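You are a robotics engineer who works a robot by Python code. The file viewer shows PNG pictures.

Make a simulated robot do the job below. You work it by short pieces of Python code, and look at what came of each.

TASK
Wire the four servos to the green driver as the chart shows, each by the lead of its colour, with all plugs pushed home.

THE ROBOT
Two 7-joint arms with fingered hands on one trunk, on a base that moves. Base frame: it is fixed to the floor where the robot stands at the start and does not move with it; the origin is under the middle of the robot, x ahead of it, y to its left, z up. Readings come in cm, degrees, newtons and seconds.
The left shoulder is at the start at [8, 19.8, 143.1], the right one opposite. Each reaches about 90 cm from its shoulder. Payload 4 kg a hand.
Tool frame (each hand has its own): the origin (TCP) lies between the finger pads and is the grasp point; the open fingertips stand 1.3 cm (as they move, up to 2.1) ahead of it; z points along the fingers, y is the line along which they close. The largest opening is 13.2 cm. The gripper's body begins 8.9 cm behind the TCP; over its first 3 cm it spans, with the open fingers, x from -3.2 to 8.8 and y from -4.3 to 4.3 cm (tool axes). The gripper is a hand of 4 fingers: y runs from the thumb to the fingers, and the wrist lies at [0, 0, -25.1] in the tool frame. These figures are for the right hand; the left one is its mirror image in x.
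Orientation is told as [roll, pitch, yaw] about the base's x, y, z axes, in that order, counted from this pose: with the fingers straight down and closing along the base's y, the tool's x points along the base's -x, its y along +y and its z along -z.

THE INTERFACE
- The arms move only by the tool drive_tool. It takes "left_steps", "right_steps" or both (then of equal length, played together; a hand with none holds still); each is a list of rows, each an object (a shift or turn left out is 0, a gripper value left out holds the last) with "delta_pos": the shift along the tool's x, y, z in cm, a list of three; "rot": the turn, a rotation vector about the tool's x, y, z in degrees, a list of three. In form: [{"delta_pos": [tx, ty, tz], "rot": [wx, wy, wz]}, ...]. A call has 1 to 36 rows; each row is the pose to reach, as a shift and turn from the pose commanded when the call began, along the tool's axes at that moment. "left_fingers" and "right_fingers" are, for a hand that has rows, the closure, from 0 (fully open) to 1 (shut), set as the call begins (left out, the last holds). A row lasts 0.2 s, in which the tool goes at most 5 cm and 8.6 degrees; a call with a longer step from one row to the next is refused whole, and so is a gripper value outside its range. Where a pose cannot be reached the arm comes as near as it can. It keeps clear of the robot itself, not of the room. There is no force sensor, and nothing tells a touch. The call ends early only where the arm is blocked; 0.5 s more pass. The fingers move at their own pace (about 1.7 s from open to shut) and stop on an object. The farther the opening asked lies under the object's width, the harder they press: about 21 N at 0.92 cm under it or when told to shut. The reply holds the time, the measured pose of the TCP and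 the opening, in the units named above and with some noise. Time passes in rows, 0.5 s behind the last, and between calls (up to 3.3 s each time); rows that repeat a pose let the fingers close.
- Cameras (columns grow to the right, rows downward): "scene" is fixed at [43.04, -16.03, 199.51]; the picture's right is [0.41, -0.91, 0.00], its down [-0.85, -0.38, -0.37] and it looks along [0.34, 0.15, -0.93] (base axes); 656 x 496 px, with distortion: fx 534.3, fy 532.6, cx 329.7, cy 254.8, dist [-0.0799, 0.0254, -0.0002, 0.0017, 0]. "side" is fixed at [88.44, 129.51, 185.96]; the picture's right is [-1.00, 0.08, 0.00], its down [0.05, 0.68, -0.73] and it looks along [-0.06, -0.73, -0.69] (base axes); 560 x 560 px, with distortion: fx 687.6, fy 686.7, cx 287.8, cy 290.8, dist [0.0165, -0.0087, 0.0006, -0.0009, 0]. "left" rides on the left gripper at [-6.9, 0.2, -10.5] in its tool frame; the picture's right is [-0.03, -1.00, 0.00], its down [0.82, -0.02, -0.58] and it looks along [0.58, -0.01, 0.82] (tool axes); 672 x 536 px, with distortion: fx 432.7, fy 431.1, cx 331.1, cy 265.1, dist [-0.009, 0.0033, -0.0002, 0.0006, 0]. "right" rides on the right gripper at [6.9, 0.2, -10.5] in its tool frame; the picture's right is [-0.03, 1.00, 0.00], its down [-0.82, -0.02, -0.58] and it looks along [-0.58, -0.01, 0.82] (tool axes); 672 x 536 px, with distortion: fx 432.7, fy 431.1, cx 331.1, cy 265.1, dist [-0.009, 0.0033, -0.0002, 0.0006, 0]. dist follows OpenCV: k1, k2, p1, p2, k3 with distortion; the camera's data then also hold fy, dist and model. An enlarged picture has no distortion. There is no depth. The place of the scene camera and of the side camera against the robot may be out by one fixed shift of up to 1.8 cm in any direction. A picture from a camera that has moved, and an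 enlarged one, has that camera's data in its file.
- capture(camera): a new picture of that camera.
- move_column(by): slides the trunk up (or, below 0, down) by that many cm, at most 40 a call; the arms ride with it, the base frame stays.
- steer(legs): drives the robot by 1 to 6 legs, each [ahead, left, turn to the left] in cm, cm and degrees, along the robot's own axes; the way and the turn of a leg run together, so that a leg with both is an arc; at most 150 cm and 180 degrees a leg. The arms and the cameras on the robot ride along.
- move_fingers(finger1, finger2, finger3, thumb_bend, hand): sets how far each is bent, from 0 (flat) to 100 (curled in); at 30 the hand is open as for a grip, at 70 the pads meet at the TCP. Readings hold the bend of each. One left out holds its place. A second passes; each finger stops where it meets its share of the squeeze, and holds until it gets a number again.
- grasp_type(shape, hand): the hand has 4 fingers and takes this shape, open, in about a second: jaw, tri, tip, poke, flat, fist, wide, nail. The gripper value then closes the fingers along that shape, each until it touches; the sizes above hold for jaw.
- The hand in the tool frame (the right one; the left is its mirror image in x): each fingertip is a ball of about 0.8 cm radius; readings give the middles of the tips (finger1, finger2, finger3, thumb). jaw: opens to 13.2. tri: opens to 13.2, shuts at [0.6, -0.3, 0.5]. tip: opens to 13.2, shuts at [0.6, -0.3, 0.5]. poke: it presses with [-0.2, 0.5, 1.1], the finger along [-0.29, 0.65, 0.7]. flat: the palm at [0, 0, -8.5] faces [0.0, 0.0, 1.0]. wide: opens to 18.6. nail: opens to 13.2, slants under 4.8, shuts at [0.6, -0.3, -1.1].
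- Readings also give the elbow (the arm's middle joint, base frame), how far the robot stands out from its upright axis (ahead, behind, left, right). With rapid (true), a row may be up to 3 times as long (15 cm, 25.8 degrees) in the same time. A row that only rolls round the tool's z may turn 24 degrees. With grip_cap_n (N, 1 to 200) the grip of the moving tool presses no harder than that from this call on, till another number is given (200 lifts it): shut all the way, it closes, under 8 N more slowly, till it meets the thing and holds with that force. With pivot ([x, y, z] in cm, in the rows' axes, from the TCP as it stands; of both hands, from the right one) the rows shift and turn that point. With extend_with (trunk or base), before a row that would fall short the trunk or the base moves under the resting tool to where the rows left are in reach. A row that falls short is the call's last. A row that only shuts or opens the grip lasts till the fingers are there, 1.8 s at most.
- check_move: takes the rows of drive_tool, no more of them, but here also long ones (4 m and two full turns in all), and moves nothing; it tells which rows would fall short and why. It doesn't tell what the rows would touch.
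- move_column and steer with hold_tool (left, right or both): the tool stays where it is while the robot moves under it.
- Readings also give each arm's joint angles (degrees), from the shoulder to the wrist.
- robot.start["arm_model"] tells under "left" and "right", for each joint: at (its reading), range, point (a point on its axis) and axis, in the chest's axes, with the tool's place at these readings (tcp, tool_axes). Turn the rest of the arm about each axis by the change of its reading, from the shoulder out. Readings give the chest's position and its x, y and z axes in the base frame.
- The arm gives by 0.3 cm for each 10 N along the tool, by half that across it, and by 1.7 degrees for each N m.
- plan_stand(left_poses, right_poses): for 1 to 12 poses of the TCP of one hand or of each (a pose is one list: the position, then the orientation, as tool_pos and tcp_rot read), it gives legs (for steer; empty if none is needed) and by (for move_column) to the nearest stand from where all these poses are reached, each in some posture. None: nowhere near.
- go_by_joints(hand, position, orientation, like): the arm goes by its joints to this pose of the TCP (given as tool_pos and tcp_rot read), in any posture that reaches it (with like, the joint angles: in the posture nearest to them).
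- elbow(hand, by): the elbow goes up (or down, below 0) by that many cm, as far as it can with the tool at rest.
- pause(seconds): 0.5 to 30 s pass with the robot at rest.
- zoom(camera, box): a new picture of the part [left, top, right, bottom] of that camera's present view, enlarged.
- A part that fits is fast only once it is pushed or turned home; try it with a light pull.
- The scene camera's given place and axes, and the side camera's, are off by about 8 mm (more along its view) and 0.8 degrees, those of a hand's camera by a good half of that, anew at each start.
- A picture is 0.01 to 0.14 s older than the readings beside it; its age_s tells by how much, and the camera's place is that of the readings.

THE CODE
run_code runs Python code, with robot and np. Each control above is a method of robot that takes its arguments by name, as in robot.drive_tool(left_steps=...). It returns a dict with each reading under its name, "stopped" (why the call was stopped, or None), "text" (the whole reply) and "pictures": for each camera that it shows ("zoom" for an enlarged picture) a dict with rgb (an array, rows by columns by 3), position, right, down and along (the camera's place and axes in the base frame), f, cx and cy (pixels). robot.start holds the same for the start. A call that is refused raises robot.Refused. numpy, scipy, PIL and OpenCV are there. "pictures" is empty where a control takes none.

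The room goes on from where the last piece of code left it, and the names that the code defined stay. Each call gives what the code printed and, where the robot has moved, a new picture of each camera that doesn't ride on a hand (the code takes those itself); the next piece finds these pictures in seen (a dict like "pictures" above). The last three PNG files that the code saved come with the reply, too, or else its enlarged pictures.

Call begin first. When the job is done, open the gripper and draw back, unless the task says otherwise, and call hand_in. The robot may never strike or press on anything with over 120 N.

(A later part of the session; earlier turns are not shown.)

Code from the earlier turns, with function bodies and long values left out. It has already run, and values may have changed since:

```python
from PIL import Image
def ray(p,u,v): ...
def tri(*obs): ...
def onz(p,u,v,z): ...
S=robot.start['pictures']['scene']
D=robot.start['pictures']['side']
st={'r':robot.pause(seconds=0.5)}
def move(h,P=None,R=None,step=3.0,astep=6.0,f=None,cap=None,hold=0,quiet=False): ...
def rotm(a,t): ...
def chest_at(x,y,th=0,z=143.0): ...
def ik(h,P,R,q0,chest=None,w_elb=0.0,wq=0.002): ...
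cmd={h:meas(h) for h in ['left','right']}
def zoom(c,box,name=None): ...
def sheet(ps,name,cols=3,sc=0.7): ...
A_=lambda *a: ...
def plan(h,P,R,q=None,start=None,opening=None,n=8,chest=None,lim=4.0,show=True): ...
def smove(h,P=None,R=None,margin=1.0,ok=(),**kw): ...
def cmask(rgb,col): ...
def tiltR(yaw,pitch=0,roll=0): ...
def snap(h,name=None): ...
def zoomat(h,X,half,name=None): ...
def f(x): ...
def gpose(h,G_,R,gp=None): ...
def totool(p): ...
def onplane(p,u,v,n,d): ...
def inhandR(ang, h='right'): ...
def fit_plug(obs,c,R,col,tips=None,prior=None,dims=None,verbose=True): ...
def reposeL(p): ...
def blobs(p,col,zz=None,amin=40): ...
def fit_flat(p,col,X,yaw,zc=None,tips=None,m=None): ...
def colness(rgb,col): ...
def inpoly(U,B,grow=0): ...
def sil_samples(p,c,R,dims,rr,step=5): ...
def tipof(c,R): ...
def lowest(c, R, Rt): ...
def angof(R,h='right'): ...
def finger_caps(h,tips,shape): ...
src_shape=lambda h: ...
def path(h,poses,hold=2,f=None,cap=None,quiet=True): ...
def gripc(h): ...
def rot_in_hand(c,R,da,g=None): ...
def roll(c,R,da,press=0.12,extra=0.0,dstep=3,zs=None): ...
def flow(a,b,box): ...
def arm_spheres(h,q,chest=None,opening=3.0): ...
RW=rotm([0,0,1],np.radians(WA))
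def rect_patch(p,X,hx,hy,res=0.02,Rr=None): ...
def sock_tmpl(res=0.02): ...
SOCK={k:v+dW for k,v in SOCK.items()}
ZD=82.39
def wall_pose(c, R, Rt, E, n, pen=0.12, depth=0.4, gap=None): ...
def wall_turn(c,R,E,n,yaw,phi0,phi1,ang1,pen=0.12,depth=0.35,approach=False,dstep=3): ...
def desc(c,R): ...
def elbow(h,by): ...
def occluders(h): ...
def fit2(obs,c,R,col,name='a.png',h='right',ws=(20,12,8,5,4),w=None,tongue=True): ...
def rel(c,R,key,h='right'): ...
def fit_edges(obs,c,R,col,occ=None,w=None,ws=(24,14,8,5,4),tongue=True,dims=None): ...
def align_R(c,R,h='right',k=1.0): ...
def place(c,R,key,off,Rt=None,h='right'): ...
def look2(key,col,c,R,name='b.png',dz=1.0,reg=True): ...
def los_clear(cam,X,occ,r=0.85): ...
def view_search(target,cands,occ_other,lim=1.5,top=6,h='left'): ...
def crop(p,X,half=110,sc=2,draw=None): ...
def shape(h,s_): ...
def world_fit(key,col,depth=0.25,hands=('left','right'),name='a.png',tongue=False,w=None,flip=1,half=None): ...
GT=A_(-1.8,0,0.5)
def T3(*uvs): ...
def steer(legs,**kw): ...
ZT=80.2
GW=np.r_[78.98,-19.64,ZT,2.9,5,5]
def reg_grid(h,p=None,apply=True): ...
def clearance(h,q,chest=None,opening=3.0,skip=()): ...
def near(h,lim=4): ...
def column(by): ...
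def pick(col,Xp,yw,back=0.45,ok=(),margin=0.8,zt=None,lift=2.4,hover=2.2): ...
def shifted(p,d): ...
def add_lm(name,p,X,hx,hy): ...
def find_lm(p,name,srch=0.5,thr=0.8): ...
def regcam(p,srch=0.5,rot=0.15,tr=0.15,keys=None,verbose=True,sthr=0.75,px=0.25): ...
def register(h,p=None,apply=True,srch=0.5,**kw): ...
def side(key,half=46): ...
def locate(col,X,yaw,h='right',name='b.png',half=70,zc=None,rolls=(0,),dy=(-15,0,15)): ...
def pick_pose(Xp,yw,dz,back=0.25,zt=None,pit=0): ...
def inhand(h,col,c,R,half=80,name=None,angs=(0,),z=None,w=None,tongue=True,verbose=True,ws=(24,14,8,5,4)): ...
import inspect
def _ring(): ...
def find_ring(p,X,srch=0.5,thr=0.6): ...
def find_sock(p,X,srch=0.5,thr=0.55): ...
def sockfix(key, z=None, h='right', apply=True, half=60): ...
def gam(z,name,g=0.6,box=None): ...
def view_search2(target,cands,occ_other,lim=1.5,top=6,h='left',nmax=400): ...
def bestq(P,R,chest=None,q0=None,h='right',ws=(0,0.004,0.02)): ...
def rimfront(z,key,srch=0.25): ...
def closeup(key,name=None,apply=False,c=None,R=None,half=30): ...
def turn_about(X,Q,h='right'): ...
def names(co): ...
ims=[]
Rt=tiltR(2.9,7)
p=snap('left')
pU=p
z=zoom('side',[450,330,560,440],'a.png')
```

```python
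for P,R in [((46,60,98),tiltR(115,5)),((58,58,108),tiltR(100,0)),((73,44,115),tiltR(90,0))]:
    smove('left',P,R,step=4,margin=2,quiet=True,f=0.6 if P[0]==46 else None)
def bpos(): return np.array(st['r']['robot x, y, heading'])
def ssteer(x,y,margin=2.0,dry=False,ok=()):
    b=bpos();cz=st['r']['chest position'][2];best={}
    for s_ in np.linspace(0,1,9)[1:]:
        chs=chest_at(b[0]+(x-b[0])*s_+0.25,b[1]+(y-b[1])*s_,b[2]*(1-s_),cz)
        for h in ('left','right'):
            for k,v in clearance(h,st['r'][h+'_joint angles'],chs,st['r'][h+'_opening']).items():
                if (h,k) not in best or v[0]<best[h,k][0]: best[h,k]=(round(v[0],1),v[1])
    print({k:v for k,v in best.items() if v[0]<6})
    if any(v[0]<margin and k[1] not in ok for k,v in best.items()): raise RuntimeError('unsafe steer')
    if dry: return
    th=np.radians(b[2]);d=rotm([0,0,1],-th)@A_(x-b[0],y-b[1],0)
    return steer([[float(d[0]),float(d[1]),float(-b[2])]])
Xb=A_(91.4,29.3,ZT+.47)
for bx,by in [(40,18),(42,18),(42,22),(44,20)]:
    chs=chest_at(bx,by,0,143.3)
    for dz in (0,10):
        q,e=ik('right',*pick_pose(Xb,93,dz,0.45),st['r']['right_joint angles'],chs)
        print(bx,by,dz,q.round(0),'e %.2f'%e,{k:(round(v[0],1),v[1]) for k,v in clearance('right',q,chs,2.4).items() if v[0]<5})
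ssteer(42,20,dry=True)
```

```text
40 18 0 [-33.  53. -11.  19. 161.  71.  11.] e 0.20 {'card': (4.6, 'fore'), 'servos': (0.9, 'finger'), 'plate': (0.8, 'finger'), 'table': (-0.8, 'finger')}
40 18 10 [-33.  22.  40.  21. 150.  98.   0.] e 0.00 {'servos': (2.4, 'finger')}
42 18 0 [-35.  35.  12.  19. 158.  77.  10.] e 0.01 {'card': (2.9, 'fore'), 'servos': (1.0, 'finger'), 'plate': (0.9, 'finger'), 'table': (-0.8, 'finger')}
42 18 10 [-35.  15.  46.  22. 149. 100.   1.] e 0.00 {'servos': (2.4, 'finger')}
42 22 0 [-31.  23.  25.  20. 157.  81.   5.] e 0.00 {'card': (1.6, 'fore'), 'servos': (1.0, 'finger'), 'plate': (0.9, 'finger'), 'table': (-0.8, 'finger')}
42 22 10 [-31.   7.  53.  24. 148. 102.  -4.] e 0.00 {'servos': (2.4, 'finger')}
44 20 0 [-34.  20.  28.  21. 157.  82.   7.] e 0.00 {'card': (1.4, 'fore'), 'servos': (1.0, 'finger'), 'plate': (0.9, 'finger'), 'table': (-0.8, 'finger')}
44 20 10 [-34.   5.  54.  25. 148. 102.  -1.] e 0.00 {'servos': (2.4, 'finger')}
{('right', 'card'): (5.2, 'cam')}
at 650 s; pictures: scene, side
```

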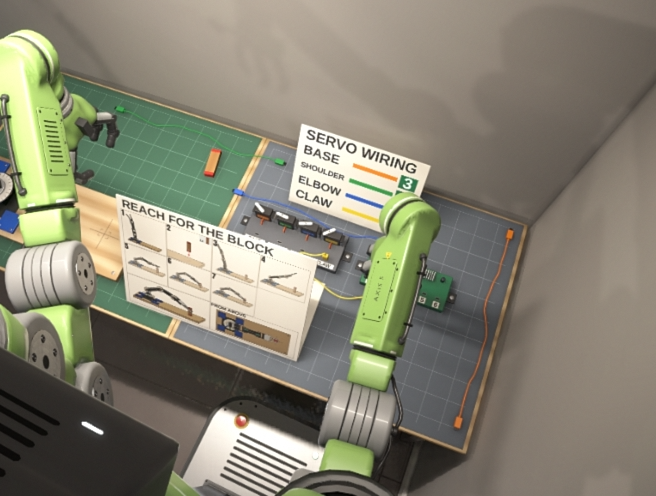

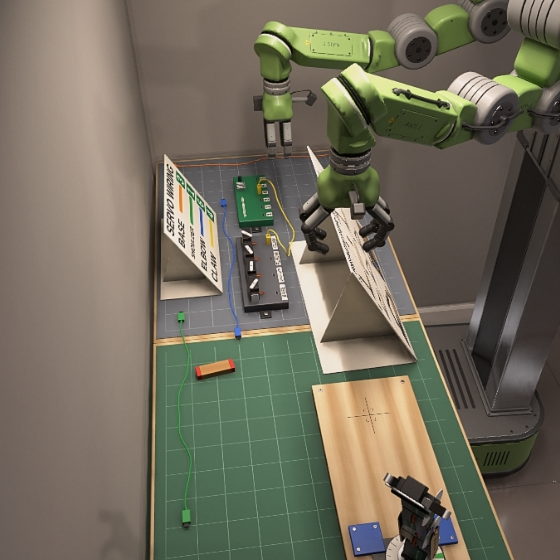

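```python
ssteer(41.5,18)
shape('right','nail')
smove('right',(90,12,97),tiltR(45,0),f=0.7,step=3,quiet=True)
smove('right',(90,25,93),tiltR(92.9,0),step=3,hold=4)
p=snap('right','a.png');print(register('right',p,srch=1.0,tr=0.6,rot=0.3,apply=False))
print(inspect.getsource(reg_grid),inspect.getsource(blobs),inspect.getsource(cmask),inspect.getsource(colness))
```

```text
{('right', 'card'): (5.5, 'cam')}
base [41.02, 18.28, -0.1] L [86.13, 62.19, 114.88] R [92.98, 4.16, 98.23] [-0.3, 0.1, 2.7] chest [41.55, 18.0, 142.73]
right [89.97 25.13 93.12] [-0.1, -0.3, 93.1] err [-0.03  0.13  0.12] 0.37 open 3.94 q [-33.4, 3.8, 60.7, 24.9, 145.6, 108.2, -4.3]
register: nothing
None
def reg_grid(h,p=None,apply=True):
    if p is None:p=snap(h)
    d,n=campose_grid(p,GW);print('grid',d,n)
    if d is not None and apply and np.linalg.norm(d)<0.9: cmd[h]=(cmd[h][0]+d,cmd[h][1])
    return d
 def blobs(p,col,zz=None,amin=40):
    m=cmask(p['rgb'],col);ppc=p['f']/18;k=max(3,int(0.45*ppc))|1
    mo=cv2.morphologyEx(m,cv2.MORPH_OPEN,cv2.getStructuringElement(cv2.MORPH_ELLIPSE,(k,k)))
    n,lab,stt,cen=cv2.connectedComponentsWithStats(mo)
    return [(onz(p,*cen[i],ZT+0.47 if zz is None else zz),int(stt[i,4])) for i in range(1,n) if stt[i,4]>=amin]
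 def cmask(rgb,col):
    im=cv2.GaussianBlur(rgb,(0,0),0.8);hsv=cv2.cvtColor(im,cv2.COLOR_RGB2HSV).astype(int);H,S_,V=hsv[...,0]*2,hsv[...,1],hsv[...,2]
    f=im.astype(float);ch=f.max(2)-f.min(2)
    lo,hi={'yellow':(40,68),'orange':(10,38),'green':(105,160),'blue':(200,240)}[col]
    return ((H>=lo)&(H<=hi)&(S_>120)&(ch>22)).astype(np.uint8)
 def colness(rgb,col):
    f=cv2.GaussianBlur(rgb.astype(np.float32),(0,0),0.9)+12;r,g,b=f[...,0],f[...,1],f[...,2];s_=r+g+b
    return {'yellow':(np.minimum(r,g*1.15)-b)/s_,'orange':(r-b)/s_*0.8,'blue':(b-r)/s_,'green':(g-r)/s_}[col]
at 661 s; pictures: scene, side, a.png
```

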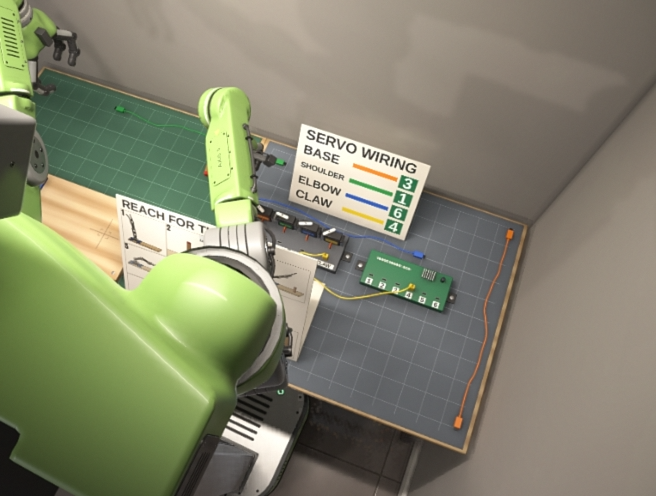

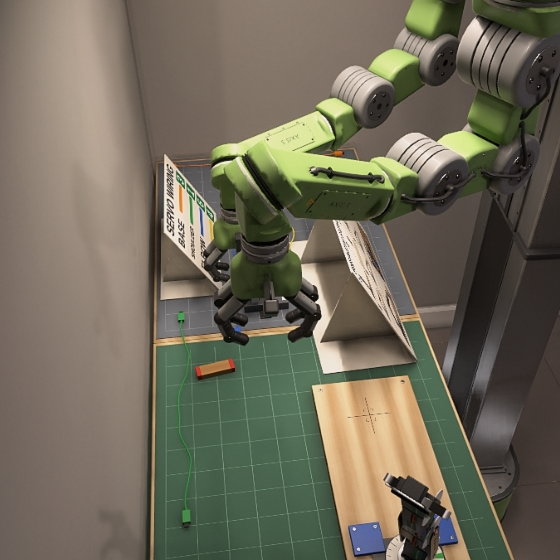

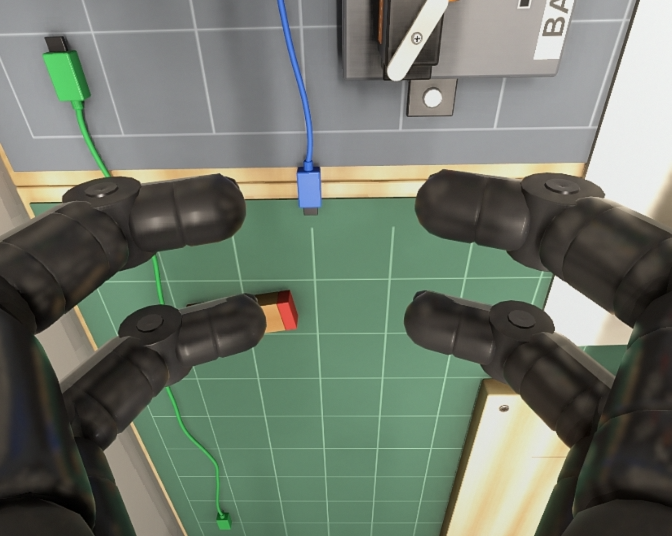

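```python
for n,uv,zz in [('tab',(407,80),80.5),('tab',(457,80),80.5),('tab',(453,116),80.5),('tab',(407,117),80.5),('bolt',(433,98),80.8),('plate',(343,79),ZD),('plate',(558,75),ZD),('horn',(397,78),86.7),('gap',(330,166),ZT),('gap',(330,198),ZT),('green',(66,75),ZT+.5),('blk',(297,330),ZT+1.5),('blk',(290,291),ZT+1.5)]:
    print(n,onz(p,*uv,zz))
print(blobs(p,'blue'));print(GW[:2] if hasattr(GW,'__len__') else GW)
Xb=onz(p,310,187,ZT+.4)
smove('right',*pick_pose(Xb,92.9,6,0.45),f=0.82,step=2,hold=4)
p=snap('right','a.png')
Xb,yw=locate('blue',Xb,92.9,zc=ZT+0.35,half=60)
z=zoomat('side',Xb,25,'c.png')
```

```text
tab [86.42 23.22 80.5 ]
tab [83.96 23.15 80.5 ]
tab [83.82 24.9  80.5 ]
tab [86.19 25.02 80.5 ]
bolt [85.07 23.96 80.8 ]
plate [89.61 22.86 82.39]
plate [79.99 22.42 82.39]
horn [87.78 21.86 86.7 ]
gap [90.1  27.94 80.2 ]
gap [90.05 29.93 80.2 ]
green [103.16  23.38  80.7 ]
blk [92.07 39.24 81.7 ]
blk [92.44 35.82 81.7 ]
[(array([91.33, 27.91, 80.67]), 119), (array([91.53, 29.89, 80.67]), 108)]
[ 78.98 -19.64]
Traceback (most recent call last):
  File "code138", line 5, in <module>
    smove('right',*pick_pose(Xb,92.9,6,0.45),f=0.82,step=2,hold=4)
    ~~~~~^^^^^^^^^^^^^^^^^^^^^^^^^^^^^^^^^^^^^^^^^^^^^^^^^^^^^^^^^
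  File "code19", line 57, in smove
    if bad or em>0.5: raise RuntimeError(f'unsafe {bad} ikerr {em:.2f} q {q.round(0)}')
                      ^^^^^^^^^^^^^^^^^^^^^^^^^^^^^^^^^^^^^^^^^^^^^^^^^^^^^^^^^^^^^^^^^
RuntimeError: unsafe {'servos': (0.9, 'finger', np.float64(1.0))} ikerr 0.00 q [-34.  19.  39.  20. 153.  92.   4.]
at 661 s; pictures: none, as the robot has not moved
```

```python
smove('right',*pick_pose(Xb+[0,0.3,0],94,5,0.45),f=0.82,step=2,hold=4,margin=0.8)
p=snap('right','a.png')
Xb,yw=locate('blue',Xb,92.9,zc=ZT+0.4,half=60)
z=zoomat('right',A_(86,24,80.5),120,'c.png')
```

```text
right [91.43 27.32 84.67] [0.0, -0.1, 94.0] err [ 0.07  0.19 -0.02] 0.1 open 2.31 q [-34.6, 21.4, 34.7, 19.7, 153.4, 90.1, 4.0]
   near {'servos': (1.3, 'finger')}
locate score 0.99 [91.21 29.09 80.62] yaw 93.1 roll 0.0 pitch 0.3
at 663 s; pictures: scene, side, a.png, b.png, c.png
```

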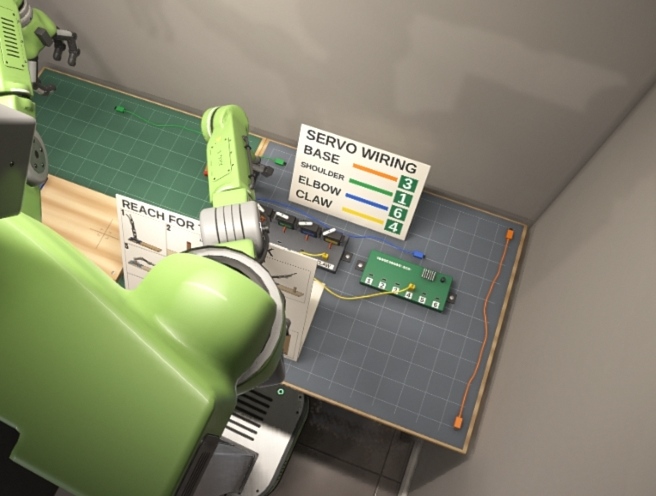

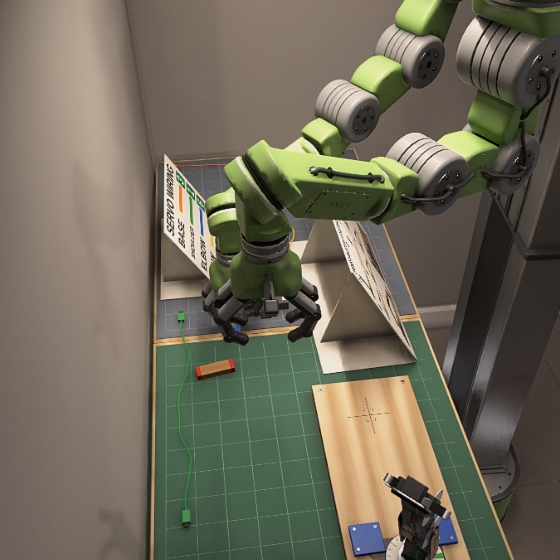

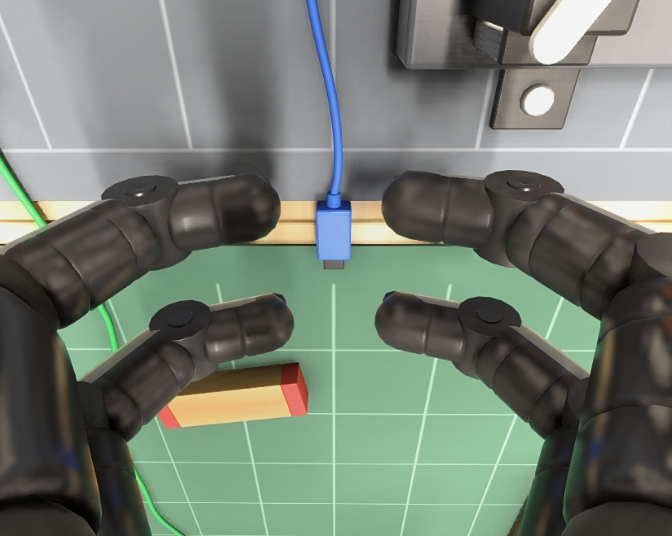

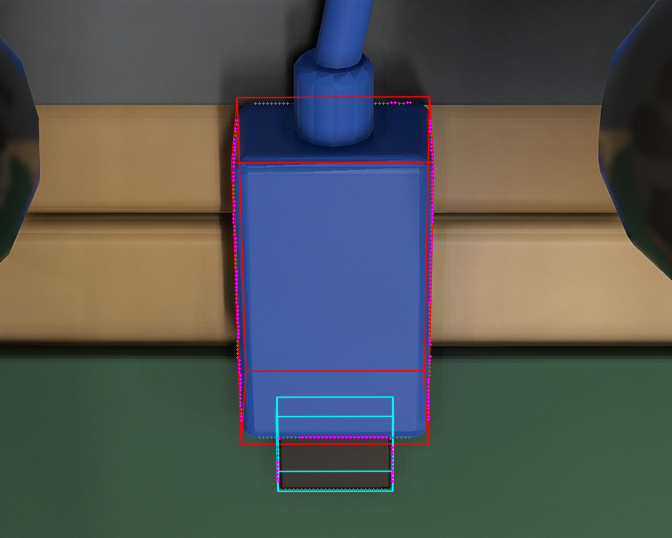

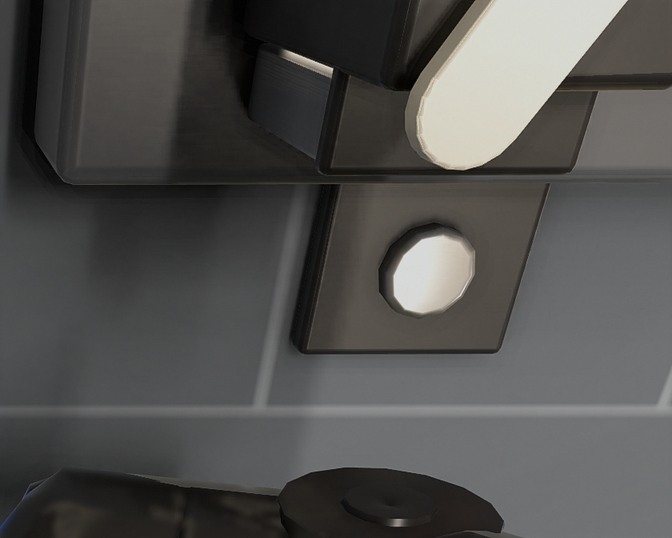

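```python
reg_grid('right',p,apply=False)
def intool(p,u,v,xp,h='right'):
    o,d=ray(p,u,v);t,R=cmd[h];o=R.T@(o-t);d=R.T@d;return o+d*(xp-o[0])/d[0]
print(intool(p,490,313,-0.8),intool(p,180,317,-0.8),intool(p,520,182,2.8),intool(p,140,188,2.8))
print(intool(p,521,320,-0.9),intool(p,374,320,-1.8),intool(p,672,245,2.9))
print(st['r']['right_fingertips'])
for uv in [(489,128),(563,128),(405,68)]: print(onz(p,*uv,80.5 if uv[1]>100 else ZD))
```

```text
grid None 3
[-0.8   3.98 -2.06] [-0.8  -3.84 -2.06] [ 2.8   3.87 -2.17] [ 2.8  -3.83 -2.11]
[-0.9   4.71 -2.22] [-1.8   1.18 -1.17] [ 2.9   5.24 -4.71]
[[1.82, 1.98, -1.18], [-1.85, 1.94, -1.14], [-1.84, -1.89, -1.1], [1.81, -1.96, -1.17]]
[86.24 24.94 80.5 ]
[83.8  24.81 80.5 ]
[89.59 22.88 82.39]
at 663 s; pictures: none, as the robot has not moved
```

```python
ch,Rh=pick('blue',Xb,yw,back=0.45,ok=('servos','plate'),zt=ZT-0.05)
p=snap('right','c.png')
```

```text
right [91.3  27.13 81.83] [-0.2, 0.0, 93.0] err [-0.04  0.29 -0.01] 0.23 open 2.31 q [-34.4, 26.3, 26.0, 18.5, 155.8, 83.7, 7.3]
   near {'card': (2.8, 'fore'), 'servos': (1.0, 'finger'), 'plate': (1.1, 'finger'), 'table': (1.8, 'finger')}
locate score 0.99 [91.19 29.09 80.68] yaw 93.2 roll -0.0 pitch 0.2
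right [91.34 26.96 79.89] [-0.1, 0.1, 93.5] err [0.02 0.12 0.25] 0.3 open 2.35 q [-34.5, 33.2, 16.3, 16.6, 157.9, 77.8, 9.1]
[[1.79, 0.89, -1.28], [-1.79, 1.25, -1.08], [-1.77, -1.19, -1.12], [1.74, -1.31, -1.2]]
score 0.95 rel grip [ 0.43  0.05 -0.26] centre [-2.21  0.07 -0.84] ang -1.0 side -0.7 twist 0.3 tip [-3.96  0.05 -0.87]
at 670 s; pictures: scene, side, b.png, a.png, c.png
```

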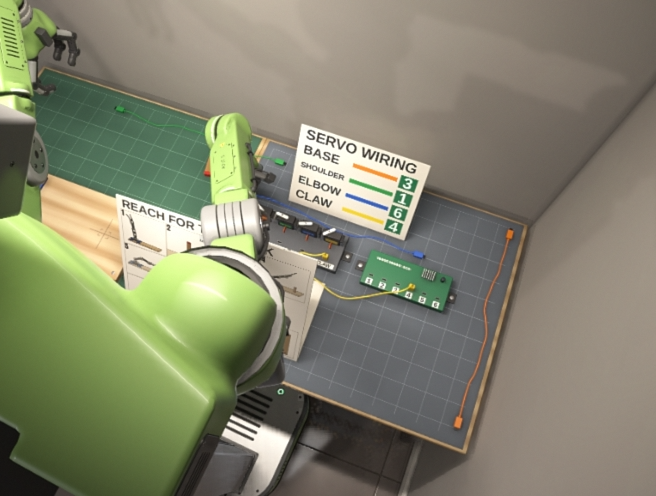

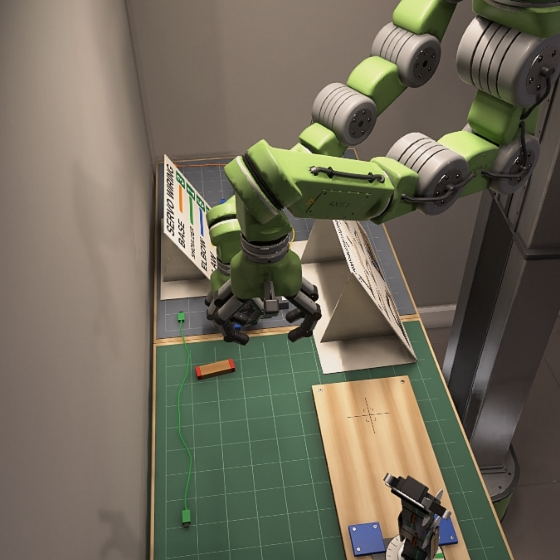

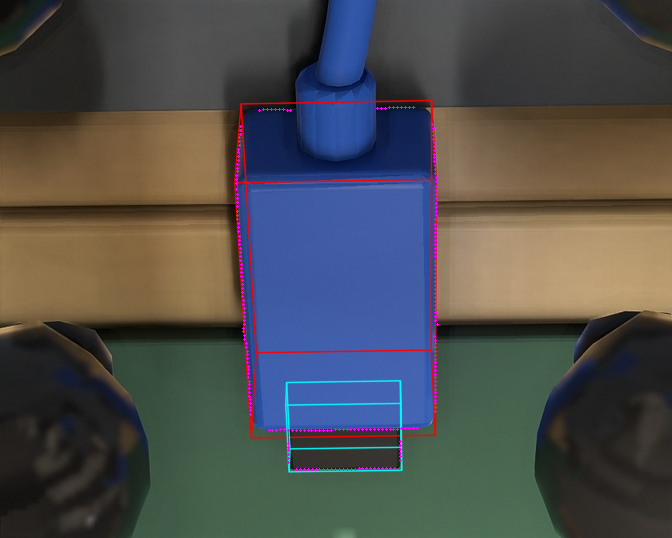

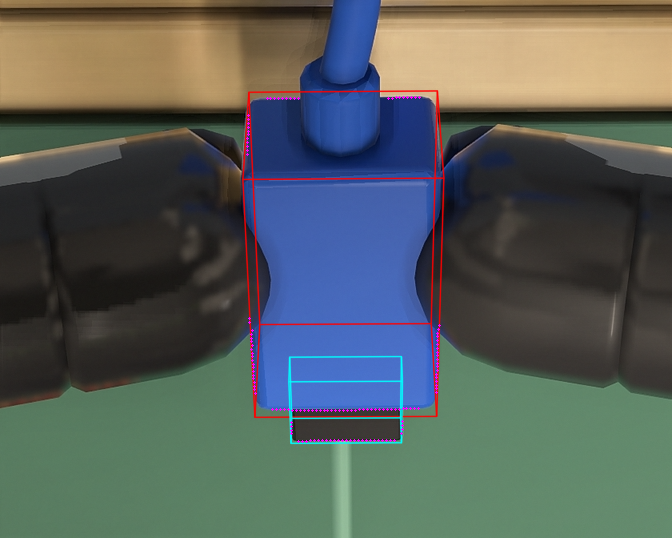

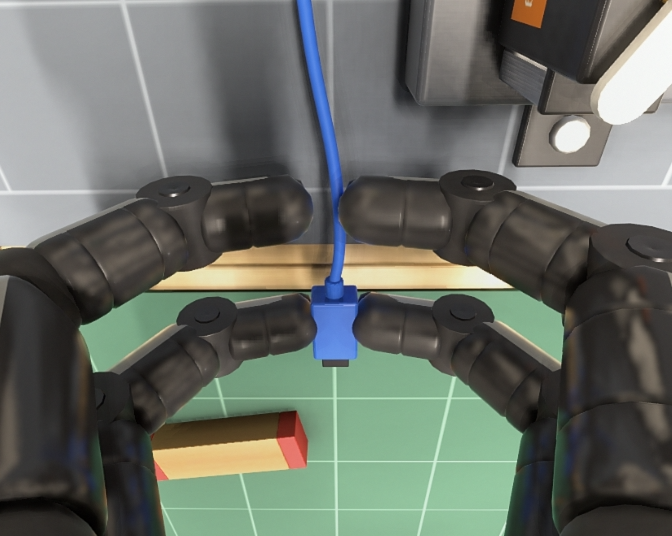

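```python
def simpath(h,poses,chest=None,q=None,start=None,opening=1.0,show=True):
    q=np.array(st['r'][h+'_joint angles']) if q is None else q;start=cmd[h] if start is None else start
    for P,R in poses:
        q,em,b=plan(h,P,R,q=q,start=start,opening=opening,chest=chest,n=4,show=show);start=(np.array(P,float),R)
    return q,start
q,s_=simpath('right',[((92,24,90),tiltR(93,0)),((93,12,104),tiltR(93,0,-10)),((97,2,117),tiltR(93,0,-30))])
print('after steer')
for bx in (28,34):
  for ro in (-40,-55):
    chs=chest_at(bx,0,0,143);s2=(s_[0]+[bx-41,-18,0],s_[1])
    simpath('right',[((93.6,-17,126),tiltR(93,0,(ro-30)/2)),((93.6,-17,136),tiltR(93,0,ro))],chs,q,s2)
```

```text
plan right ikerr 0.00 [-31.  11.  50.  24. 148. 102.  -4.] {'card': (3.5, 'fore', np.float64(0.25)), 'servos': (-0.3, 'finger', np.float64(0.5)), 'plate': (2.2, 'finger', np.float64(0.25))}
plan right ikerr 0.00 [-19. -19.  86.  40. 137. 119. -25.] {}
plan right ikerr 0.00 [ -5. -30.  94.  61. 140. 117. -37.] {}
after steer
plan right ikerr 0.00 [ -3.   3.  86.  41. 141. 117. -39.] {}
plan right ikerr 0.00 [ -3.  13.  91.  35. 137. 124. -43.] {}
plan right ikerr 0.00 [ -3.  -6.  86.  50. 146. 108. -35.] {}
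plan right ikerr 0.00 [ -3.  -5.  90.  56. 147. 105. -33.] {}
plan right ikerr 0.00 [ -3. -13.  94.  54. 137. 124. -43.] {}
plan right ikerr 0.00 [ -3.   1.  94.  54. 127. 139. -53.] {}
plan right ikerr 0.00 [ -3. -22.  94.  63. 143. 113. -37.] {}
plan right ikerr 0.00 [ -3. -18.  94.  72. 143. 114. -37.] {}
at 670 s; pictures: none, as the robot has not moved
```

```python
smove('right',(91.6,26.6,89.5),tiltR(93,0),step=1.5,quiet=True,margin=0.8)
smove('right',(92.5,22,94),tiltR(93,0),step=2,quiet=True)
smove('right',(93,12,104),tiltR(93,0,-10),step=2,quiet=True)
smove('right',(98,2,116),tiltR(93,0,-30),step=2,hold=3)
z=zoom('side',[130,100,330,360],'a.png')
ssteer(28,0)
p=snap('right','b.png')
z=zoom('scene',[300,150,500,330],'c.png')
```

```text
right [ 98.02   2.24 116.08] [-30.0, -0.1, 93.3] err [0.02 0.24 0.08] 0.32 open 0.97 q [-4.8, -23.6, 85.0, 66.6, 137.9, 121.1, -40.2]
{}
base [28.48, -0.39, 0.1] L [73.11, 43.93, 114.96] R [85.12, -16.04, 116.07] [-30.0, -0.2, 93.5] chest [28.68, -0.31, 142.23]
at 683 s; pictures: scene, side, a.png, b.png, c.png
```

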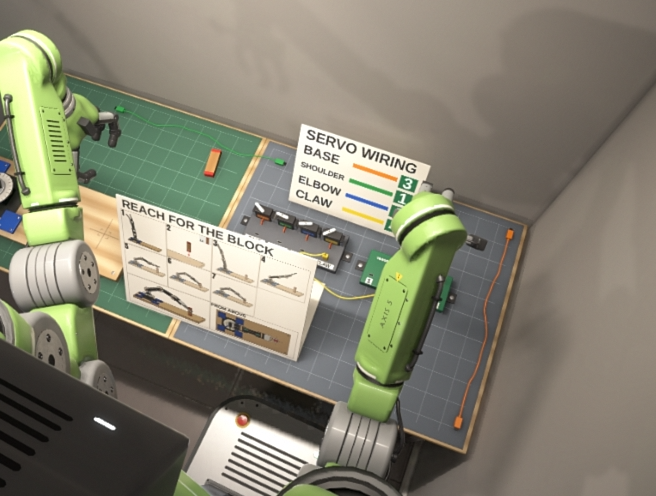

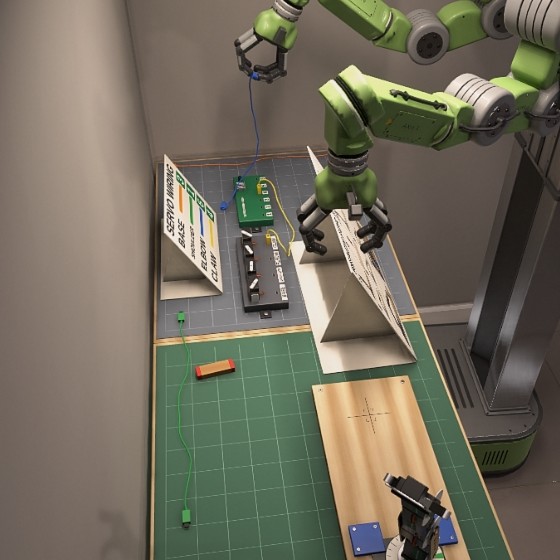

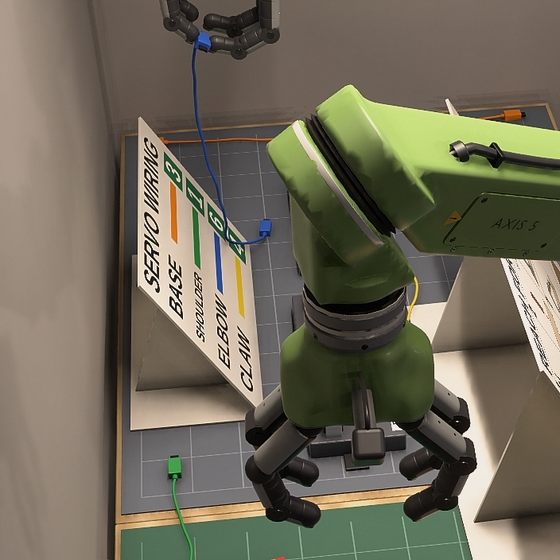

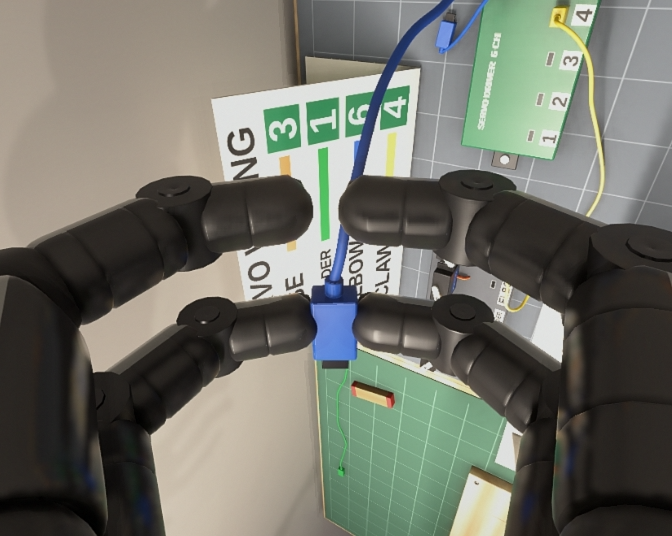

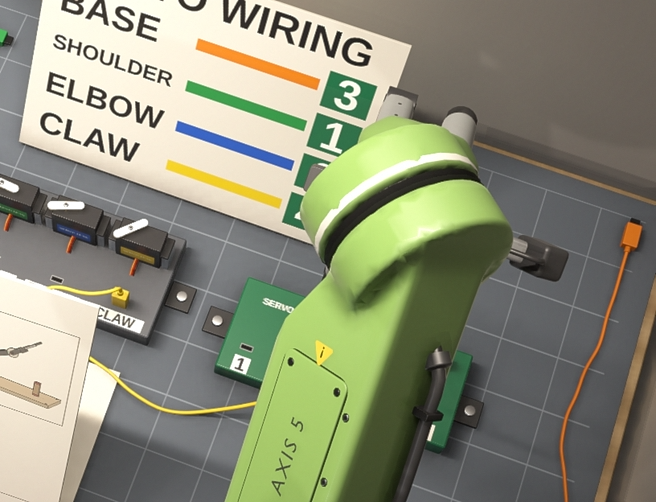

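```python
smove('right',(93,-14,120),tiltR(93,0,-36),step=2,quiet=True)
z=zoom('side',[170,20,330,260],'a.png')
smove('right',(93.6,-14.5,136),tiltR(93,0,-50),step=1.5,hold=8)
z=zoom('side',[170,20,330,260],'b.png')
p=snap('right','c.png')
```

```text
right [ 93.45 -14.6  136.06] [-50.0, -0.3, 93.0] err [-0.15 -0.1   0.06] 0.3 open 0.97 q [-6.3, 4.6, 83.8, 59.2, 136.3, 120.5, -39.0]
at 690 s; pictures: scene, side, a.png, b.png, c.png
```

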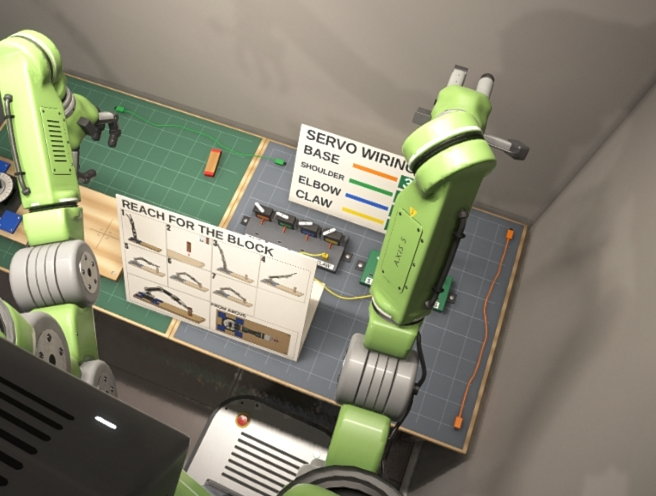

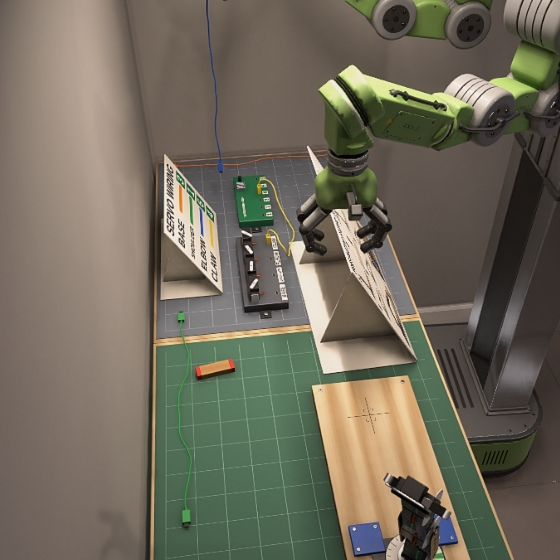

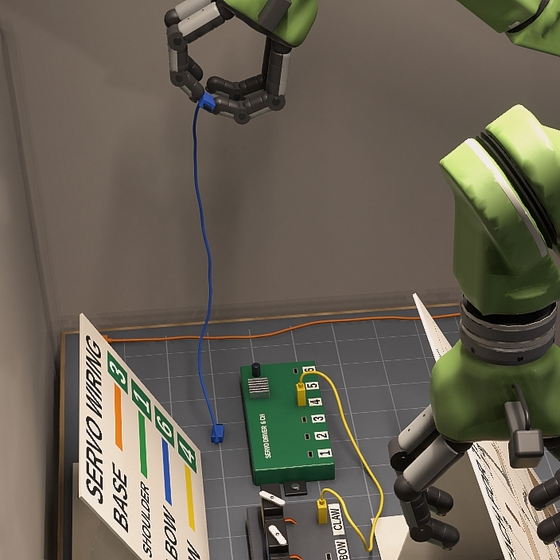

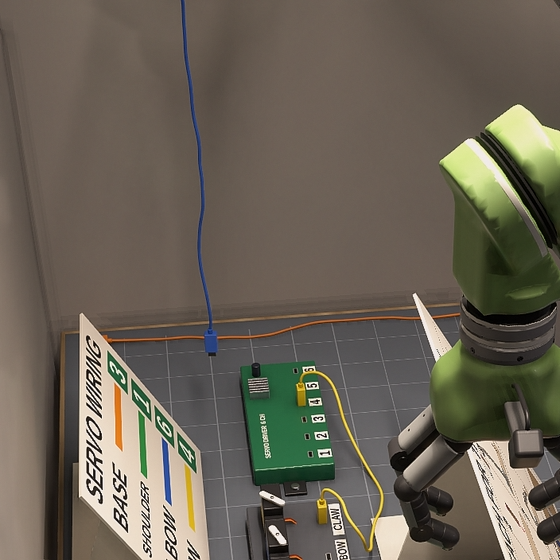

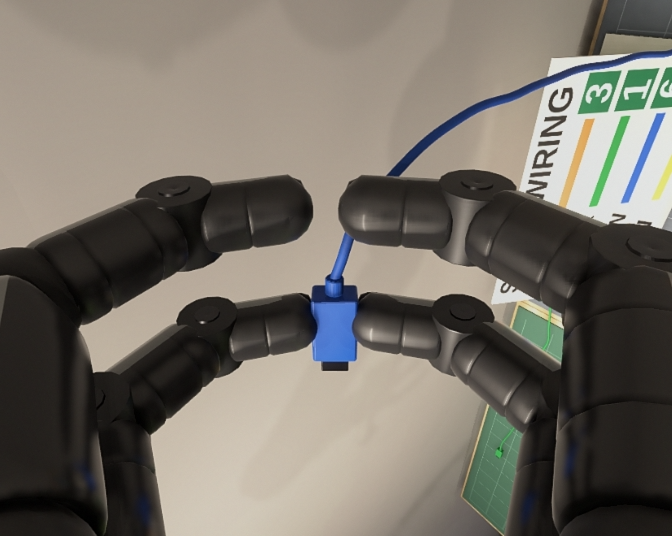

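```python
ssteer(6,-1)
print(cmd['right'][0])
Rn=tiltR(25,-45)
q,s_=simpath('right',[((71,-18,134),tiltR(60,-25,-30)),((70,-22,132),Rn),((70,-22,122),Rn),((76,-19,110),tiltR(25,-25))])
```

```text
{}
base [5.83, -0.81, -0.0] L [50.79, 43.16, 114.83] R [71.12, -15.39, 136.07] [-50.1, 0.0, 92.9] chest [6.42, -0.85, 142.14]
[ 71.27 -15.42 135.99]
plan right ikerr 0.00 [ -1.  15.  79.  51. 132. 136. -11.] {}
plan right ikerr 0.00 [ 13.  12.  69.  65. 157. 134.  20.] {}
plan right ikerr 0.00 [ 13.   7.  49.  83. 163. 124.  23.] {}
plan right ikerr 0.00 [  3.  25.  35.  57. 152. 117.  26.] {}
at 694 s; pictures: scene, side
```

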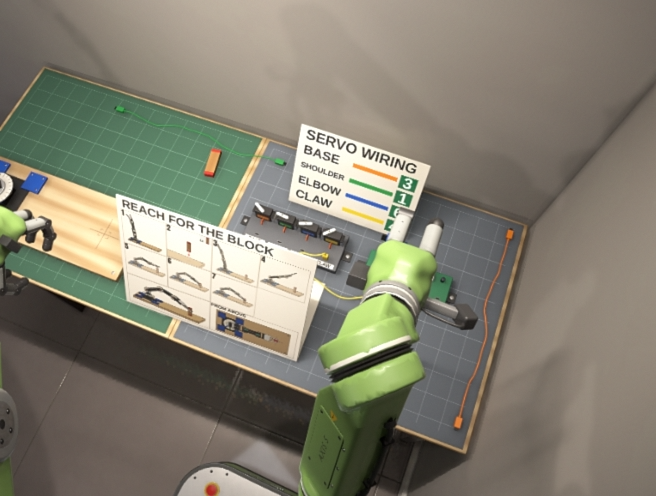

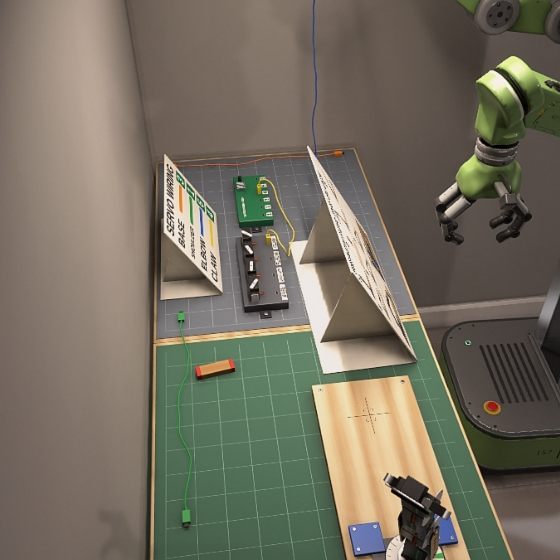

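```python
smove('right',(71,-18,134),tiltR(60,-25,-30),step=1.5,astep=4,quiet=True)
smove('right',(71,-21,131),Rn,step=1.5,astep=4,hold=10)
smove('left',(50,40,113),tiltR(100,15),step=2,f=0.0,hold=8)
p=snap('left','a.png');pL=p
z=zoomat('left',A_(69,-22,85),70,'b.png');print(blobs(z,'blue',85))
```

```text
right [ 70.71 -20.88 131.07] [0.2, -45.1, 24.7] err [-0.29  0.12  0.07] 0.23 open 0.97 q [10.9, 11.9, 66.3, 67.4, 156.8, 132.5, 21.4]
Traceback (most recent call last):
  File "code146", line 3, in <module>
    smove('left',(50,40,113),tiltR(100,15),step=2,f=0.0,hold=8)
    ~~~~~^^^^^^^^^^^^^^^^^^^^^^^^^^^^^^^^^^^^^^^^^^^^^^^^^^^^^^
  File "code19", line 57, in smove
    if bad or em>0.5: raise RuntimeError(f'unsafe {bad} ikerr {em:.2f} q {q.round(0)}')
                      ^^^^^^^^^^^^^^^^^^^^^^^^^^^^^^^^^^^^^^^^^^^^^^^^^^^^^^^^^^^^^^^^^
RuntimeError: unsafe {} ikerr 1.15 q [ 39.  -7.  94.  25. 122. 163. -95.]
at 704 s; pictures: scene, side
```

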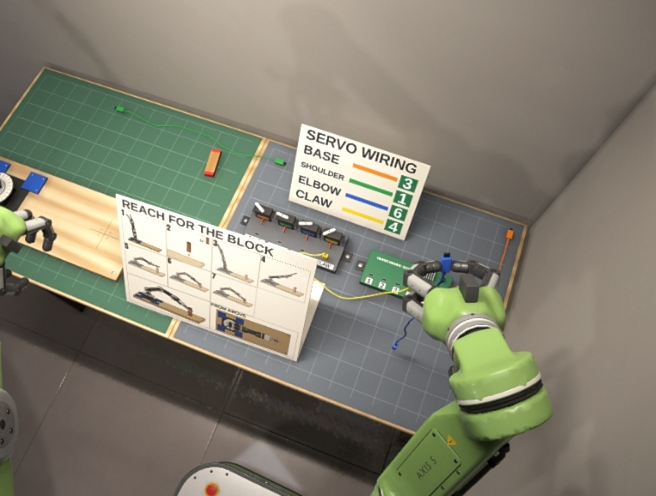

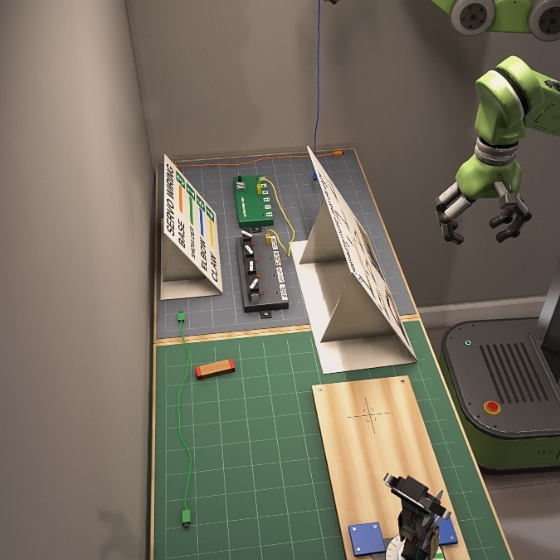

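```python
z1=zoom('scene',[355,315,435,375],'a.png');z2=zoom('side',[285,140,345,200],'b.png')
print(tri((S,394,347),(D,314,177)))
```

```text
(array([ 70.39, -18.85,  85.71]), array([0.01, 0.01]))
at 704 s; pictures: a.png, b.png
```

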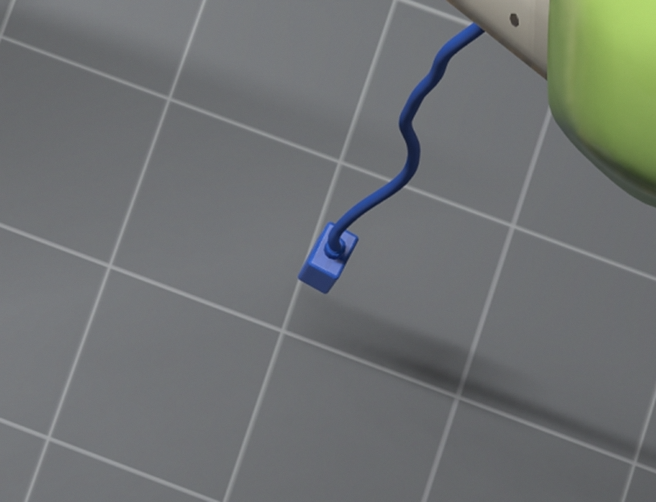

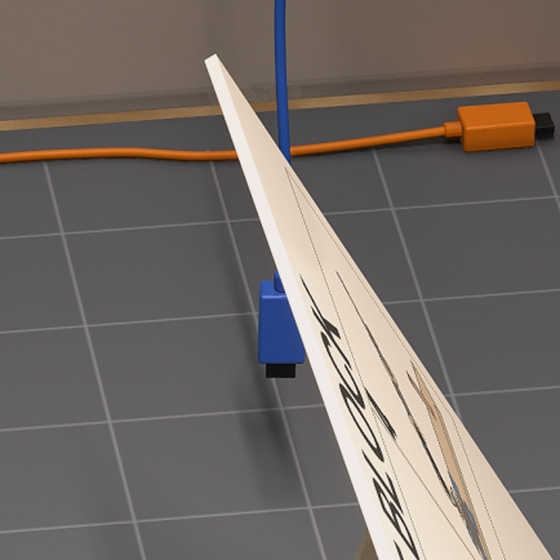

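```python
Rn=tiltR(-40,-45)
q,s_=simpath('right',[((70,-21,131),Rn)])
smove('right',(70,-21,131),Rn,step=1.5,astep=4,hold=12)
z1=zoom('scene',[355,315,435,375],'a.png');z2=zoom('side',[285,140,345,200],'b.png')
```

```text
plan right ikerr 0.00 [-15.  16.  66.  59.  91. 137.  71.] {}
right [ 69.62 -20.82 131.01] [-0.2, -45.0, -39.6] err [-0.38  0.18  0.01] 0.29 open 0.97 q [-15.0, 13.9, 67.8, 59.5, 91.3, 136.5, 70.9]
at 710 s; pictures: scene, side, a.png, b.png
```

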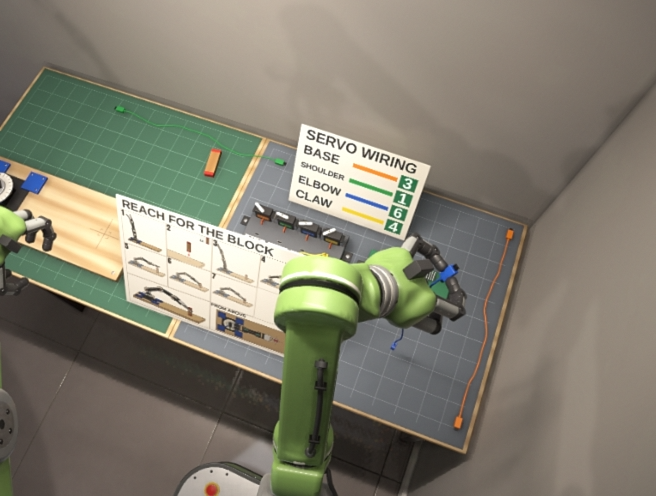

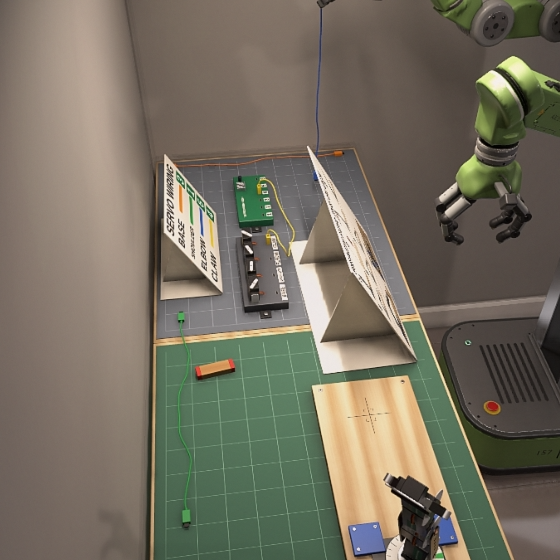

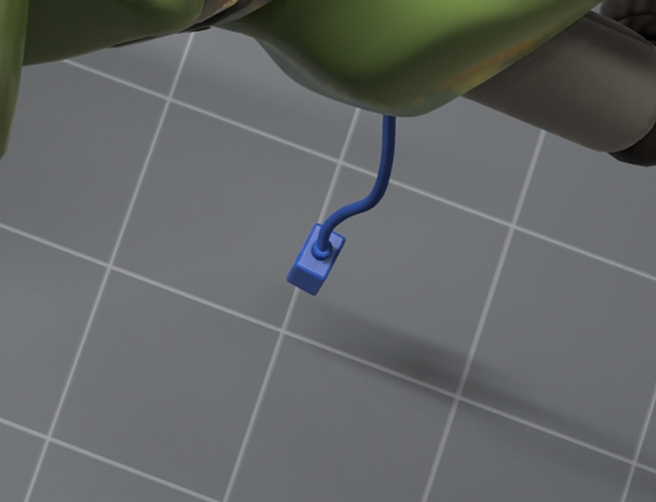

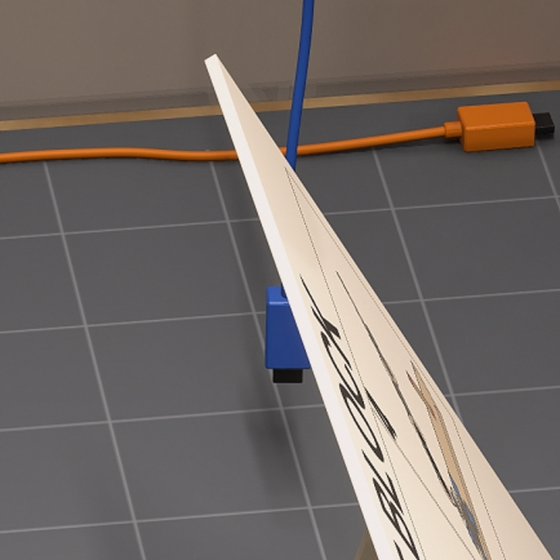

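```python
smove('right',(69,-24,129),tiltR(0,-45),step=1.0,astep=4,hold=5,quiet=True)
smove('right',(69,-22.5,127.2),step=0.6,quiet=True)
smove('right',(69.5,-18,124.5),step=0.8,quiet=True)
smove('right',(71,-14,120),tiltR(10,-35),step=1.0,hold=5)
z1=zoom('scene',[355,295,475,385],'a.png');p=snap('right','b.png')
```

```text
right [ 70.68 -13.81 120.05] [-0.3, -35.2, 9.9] err [-0.32  0.19  0.05] 0.42 open 0.97 q [-5.9, 5.4, 58.2, 71.7, 138.6, 124.4, 43.6]
at 720 s; pictures: scene, side, a.png, b.png
```

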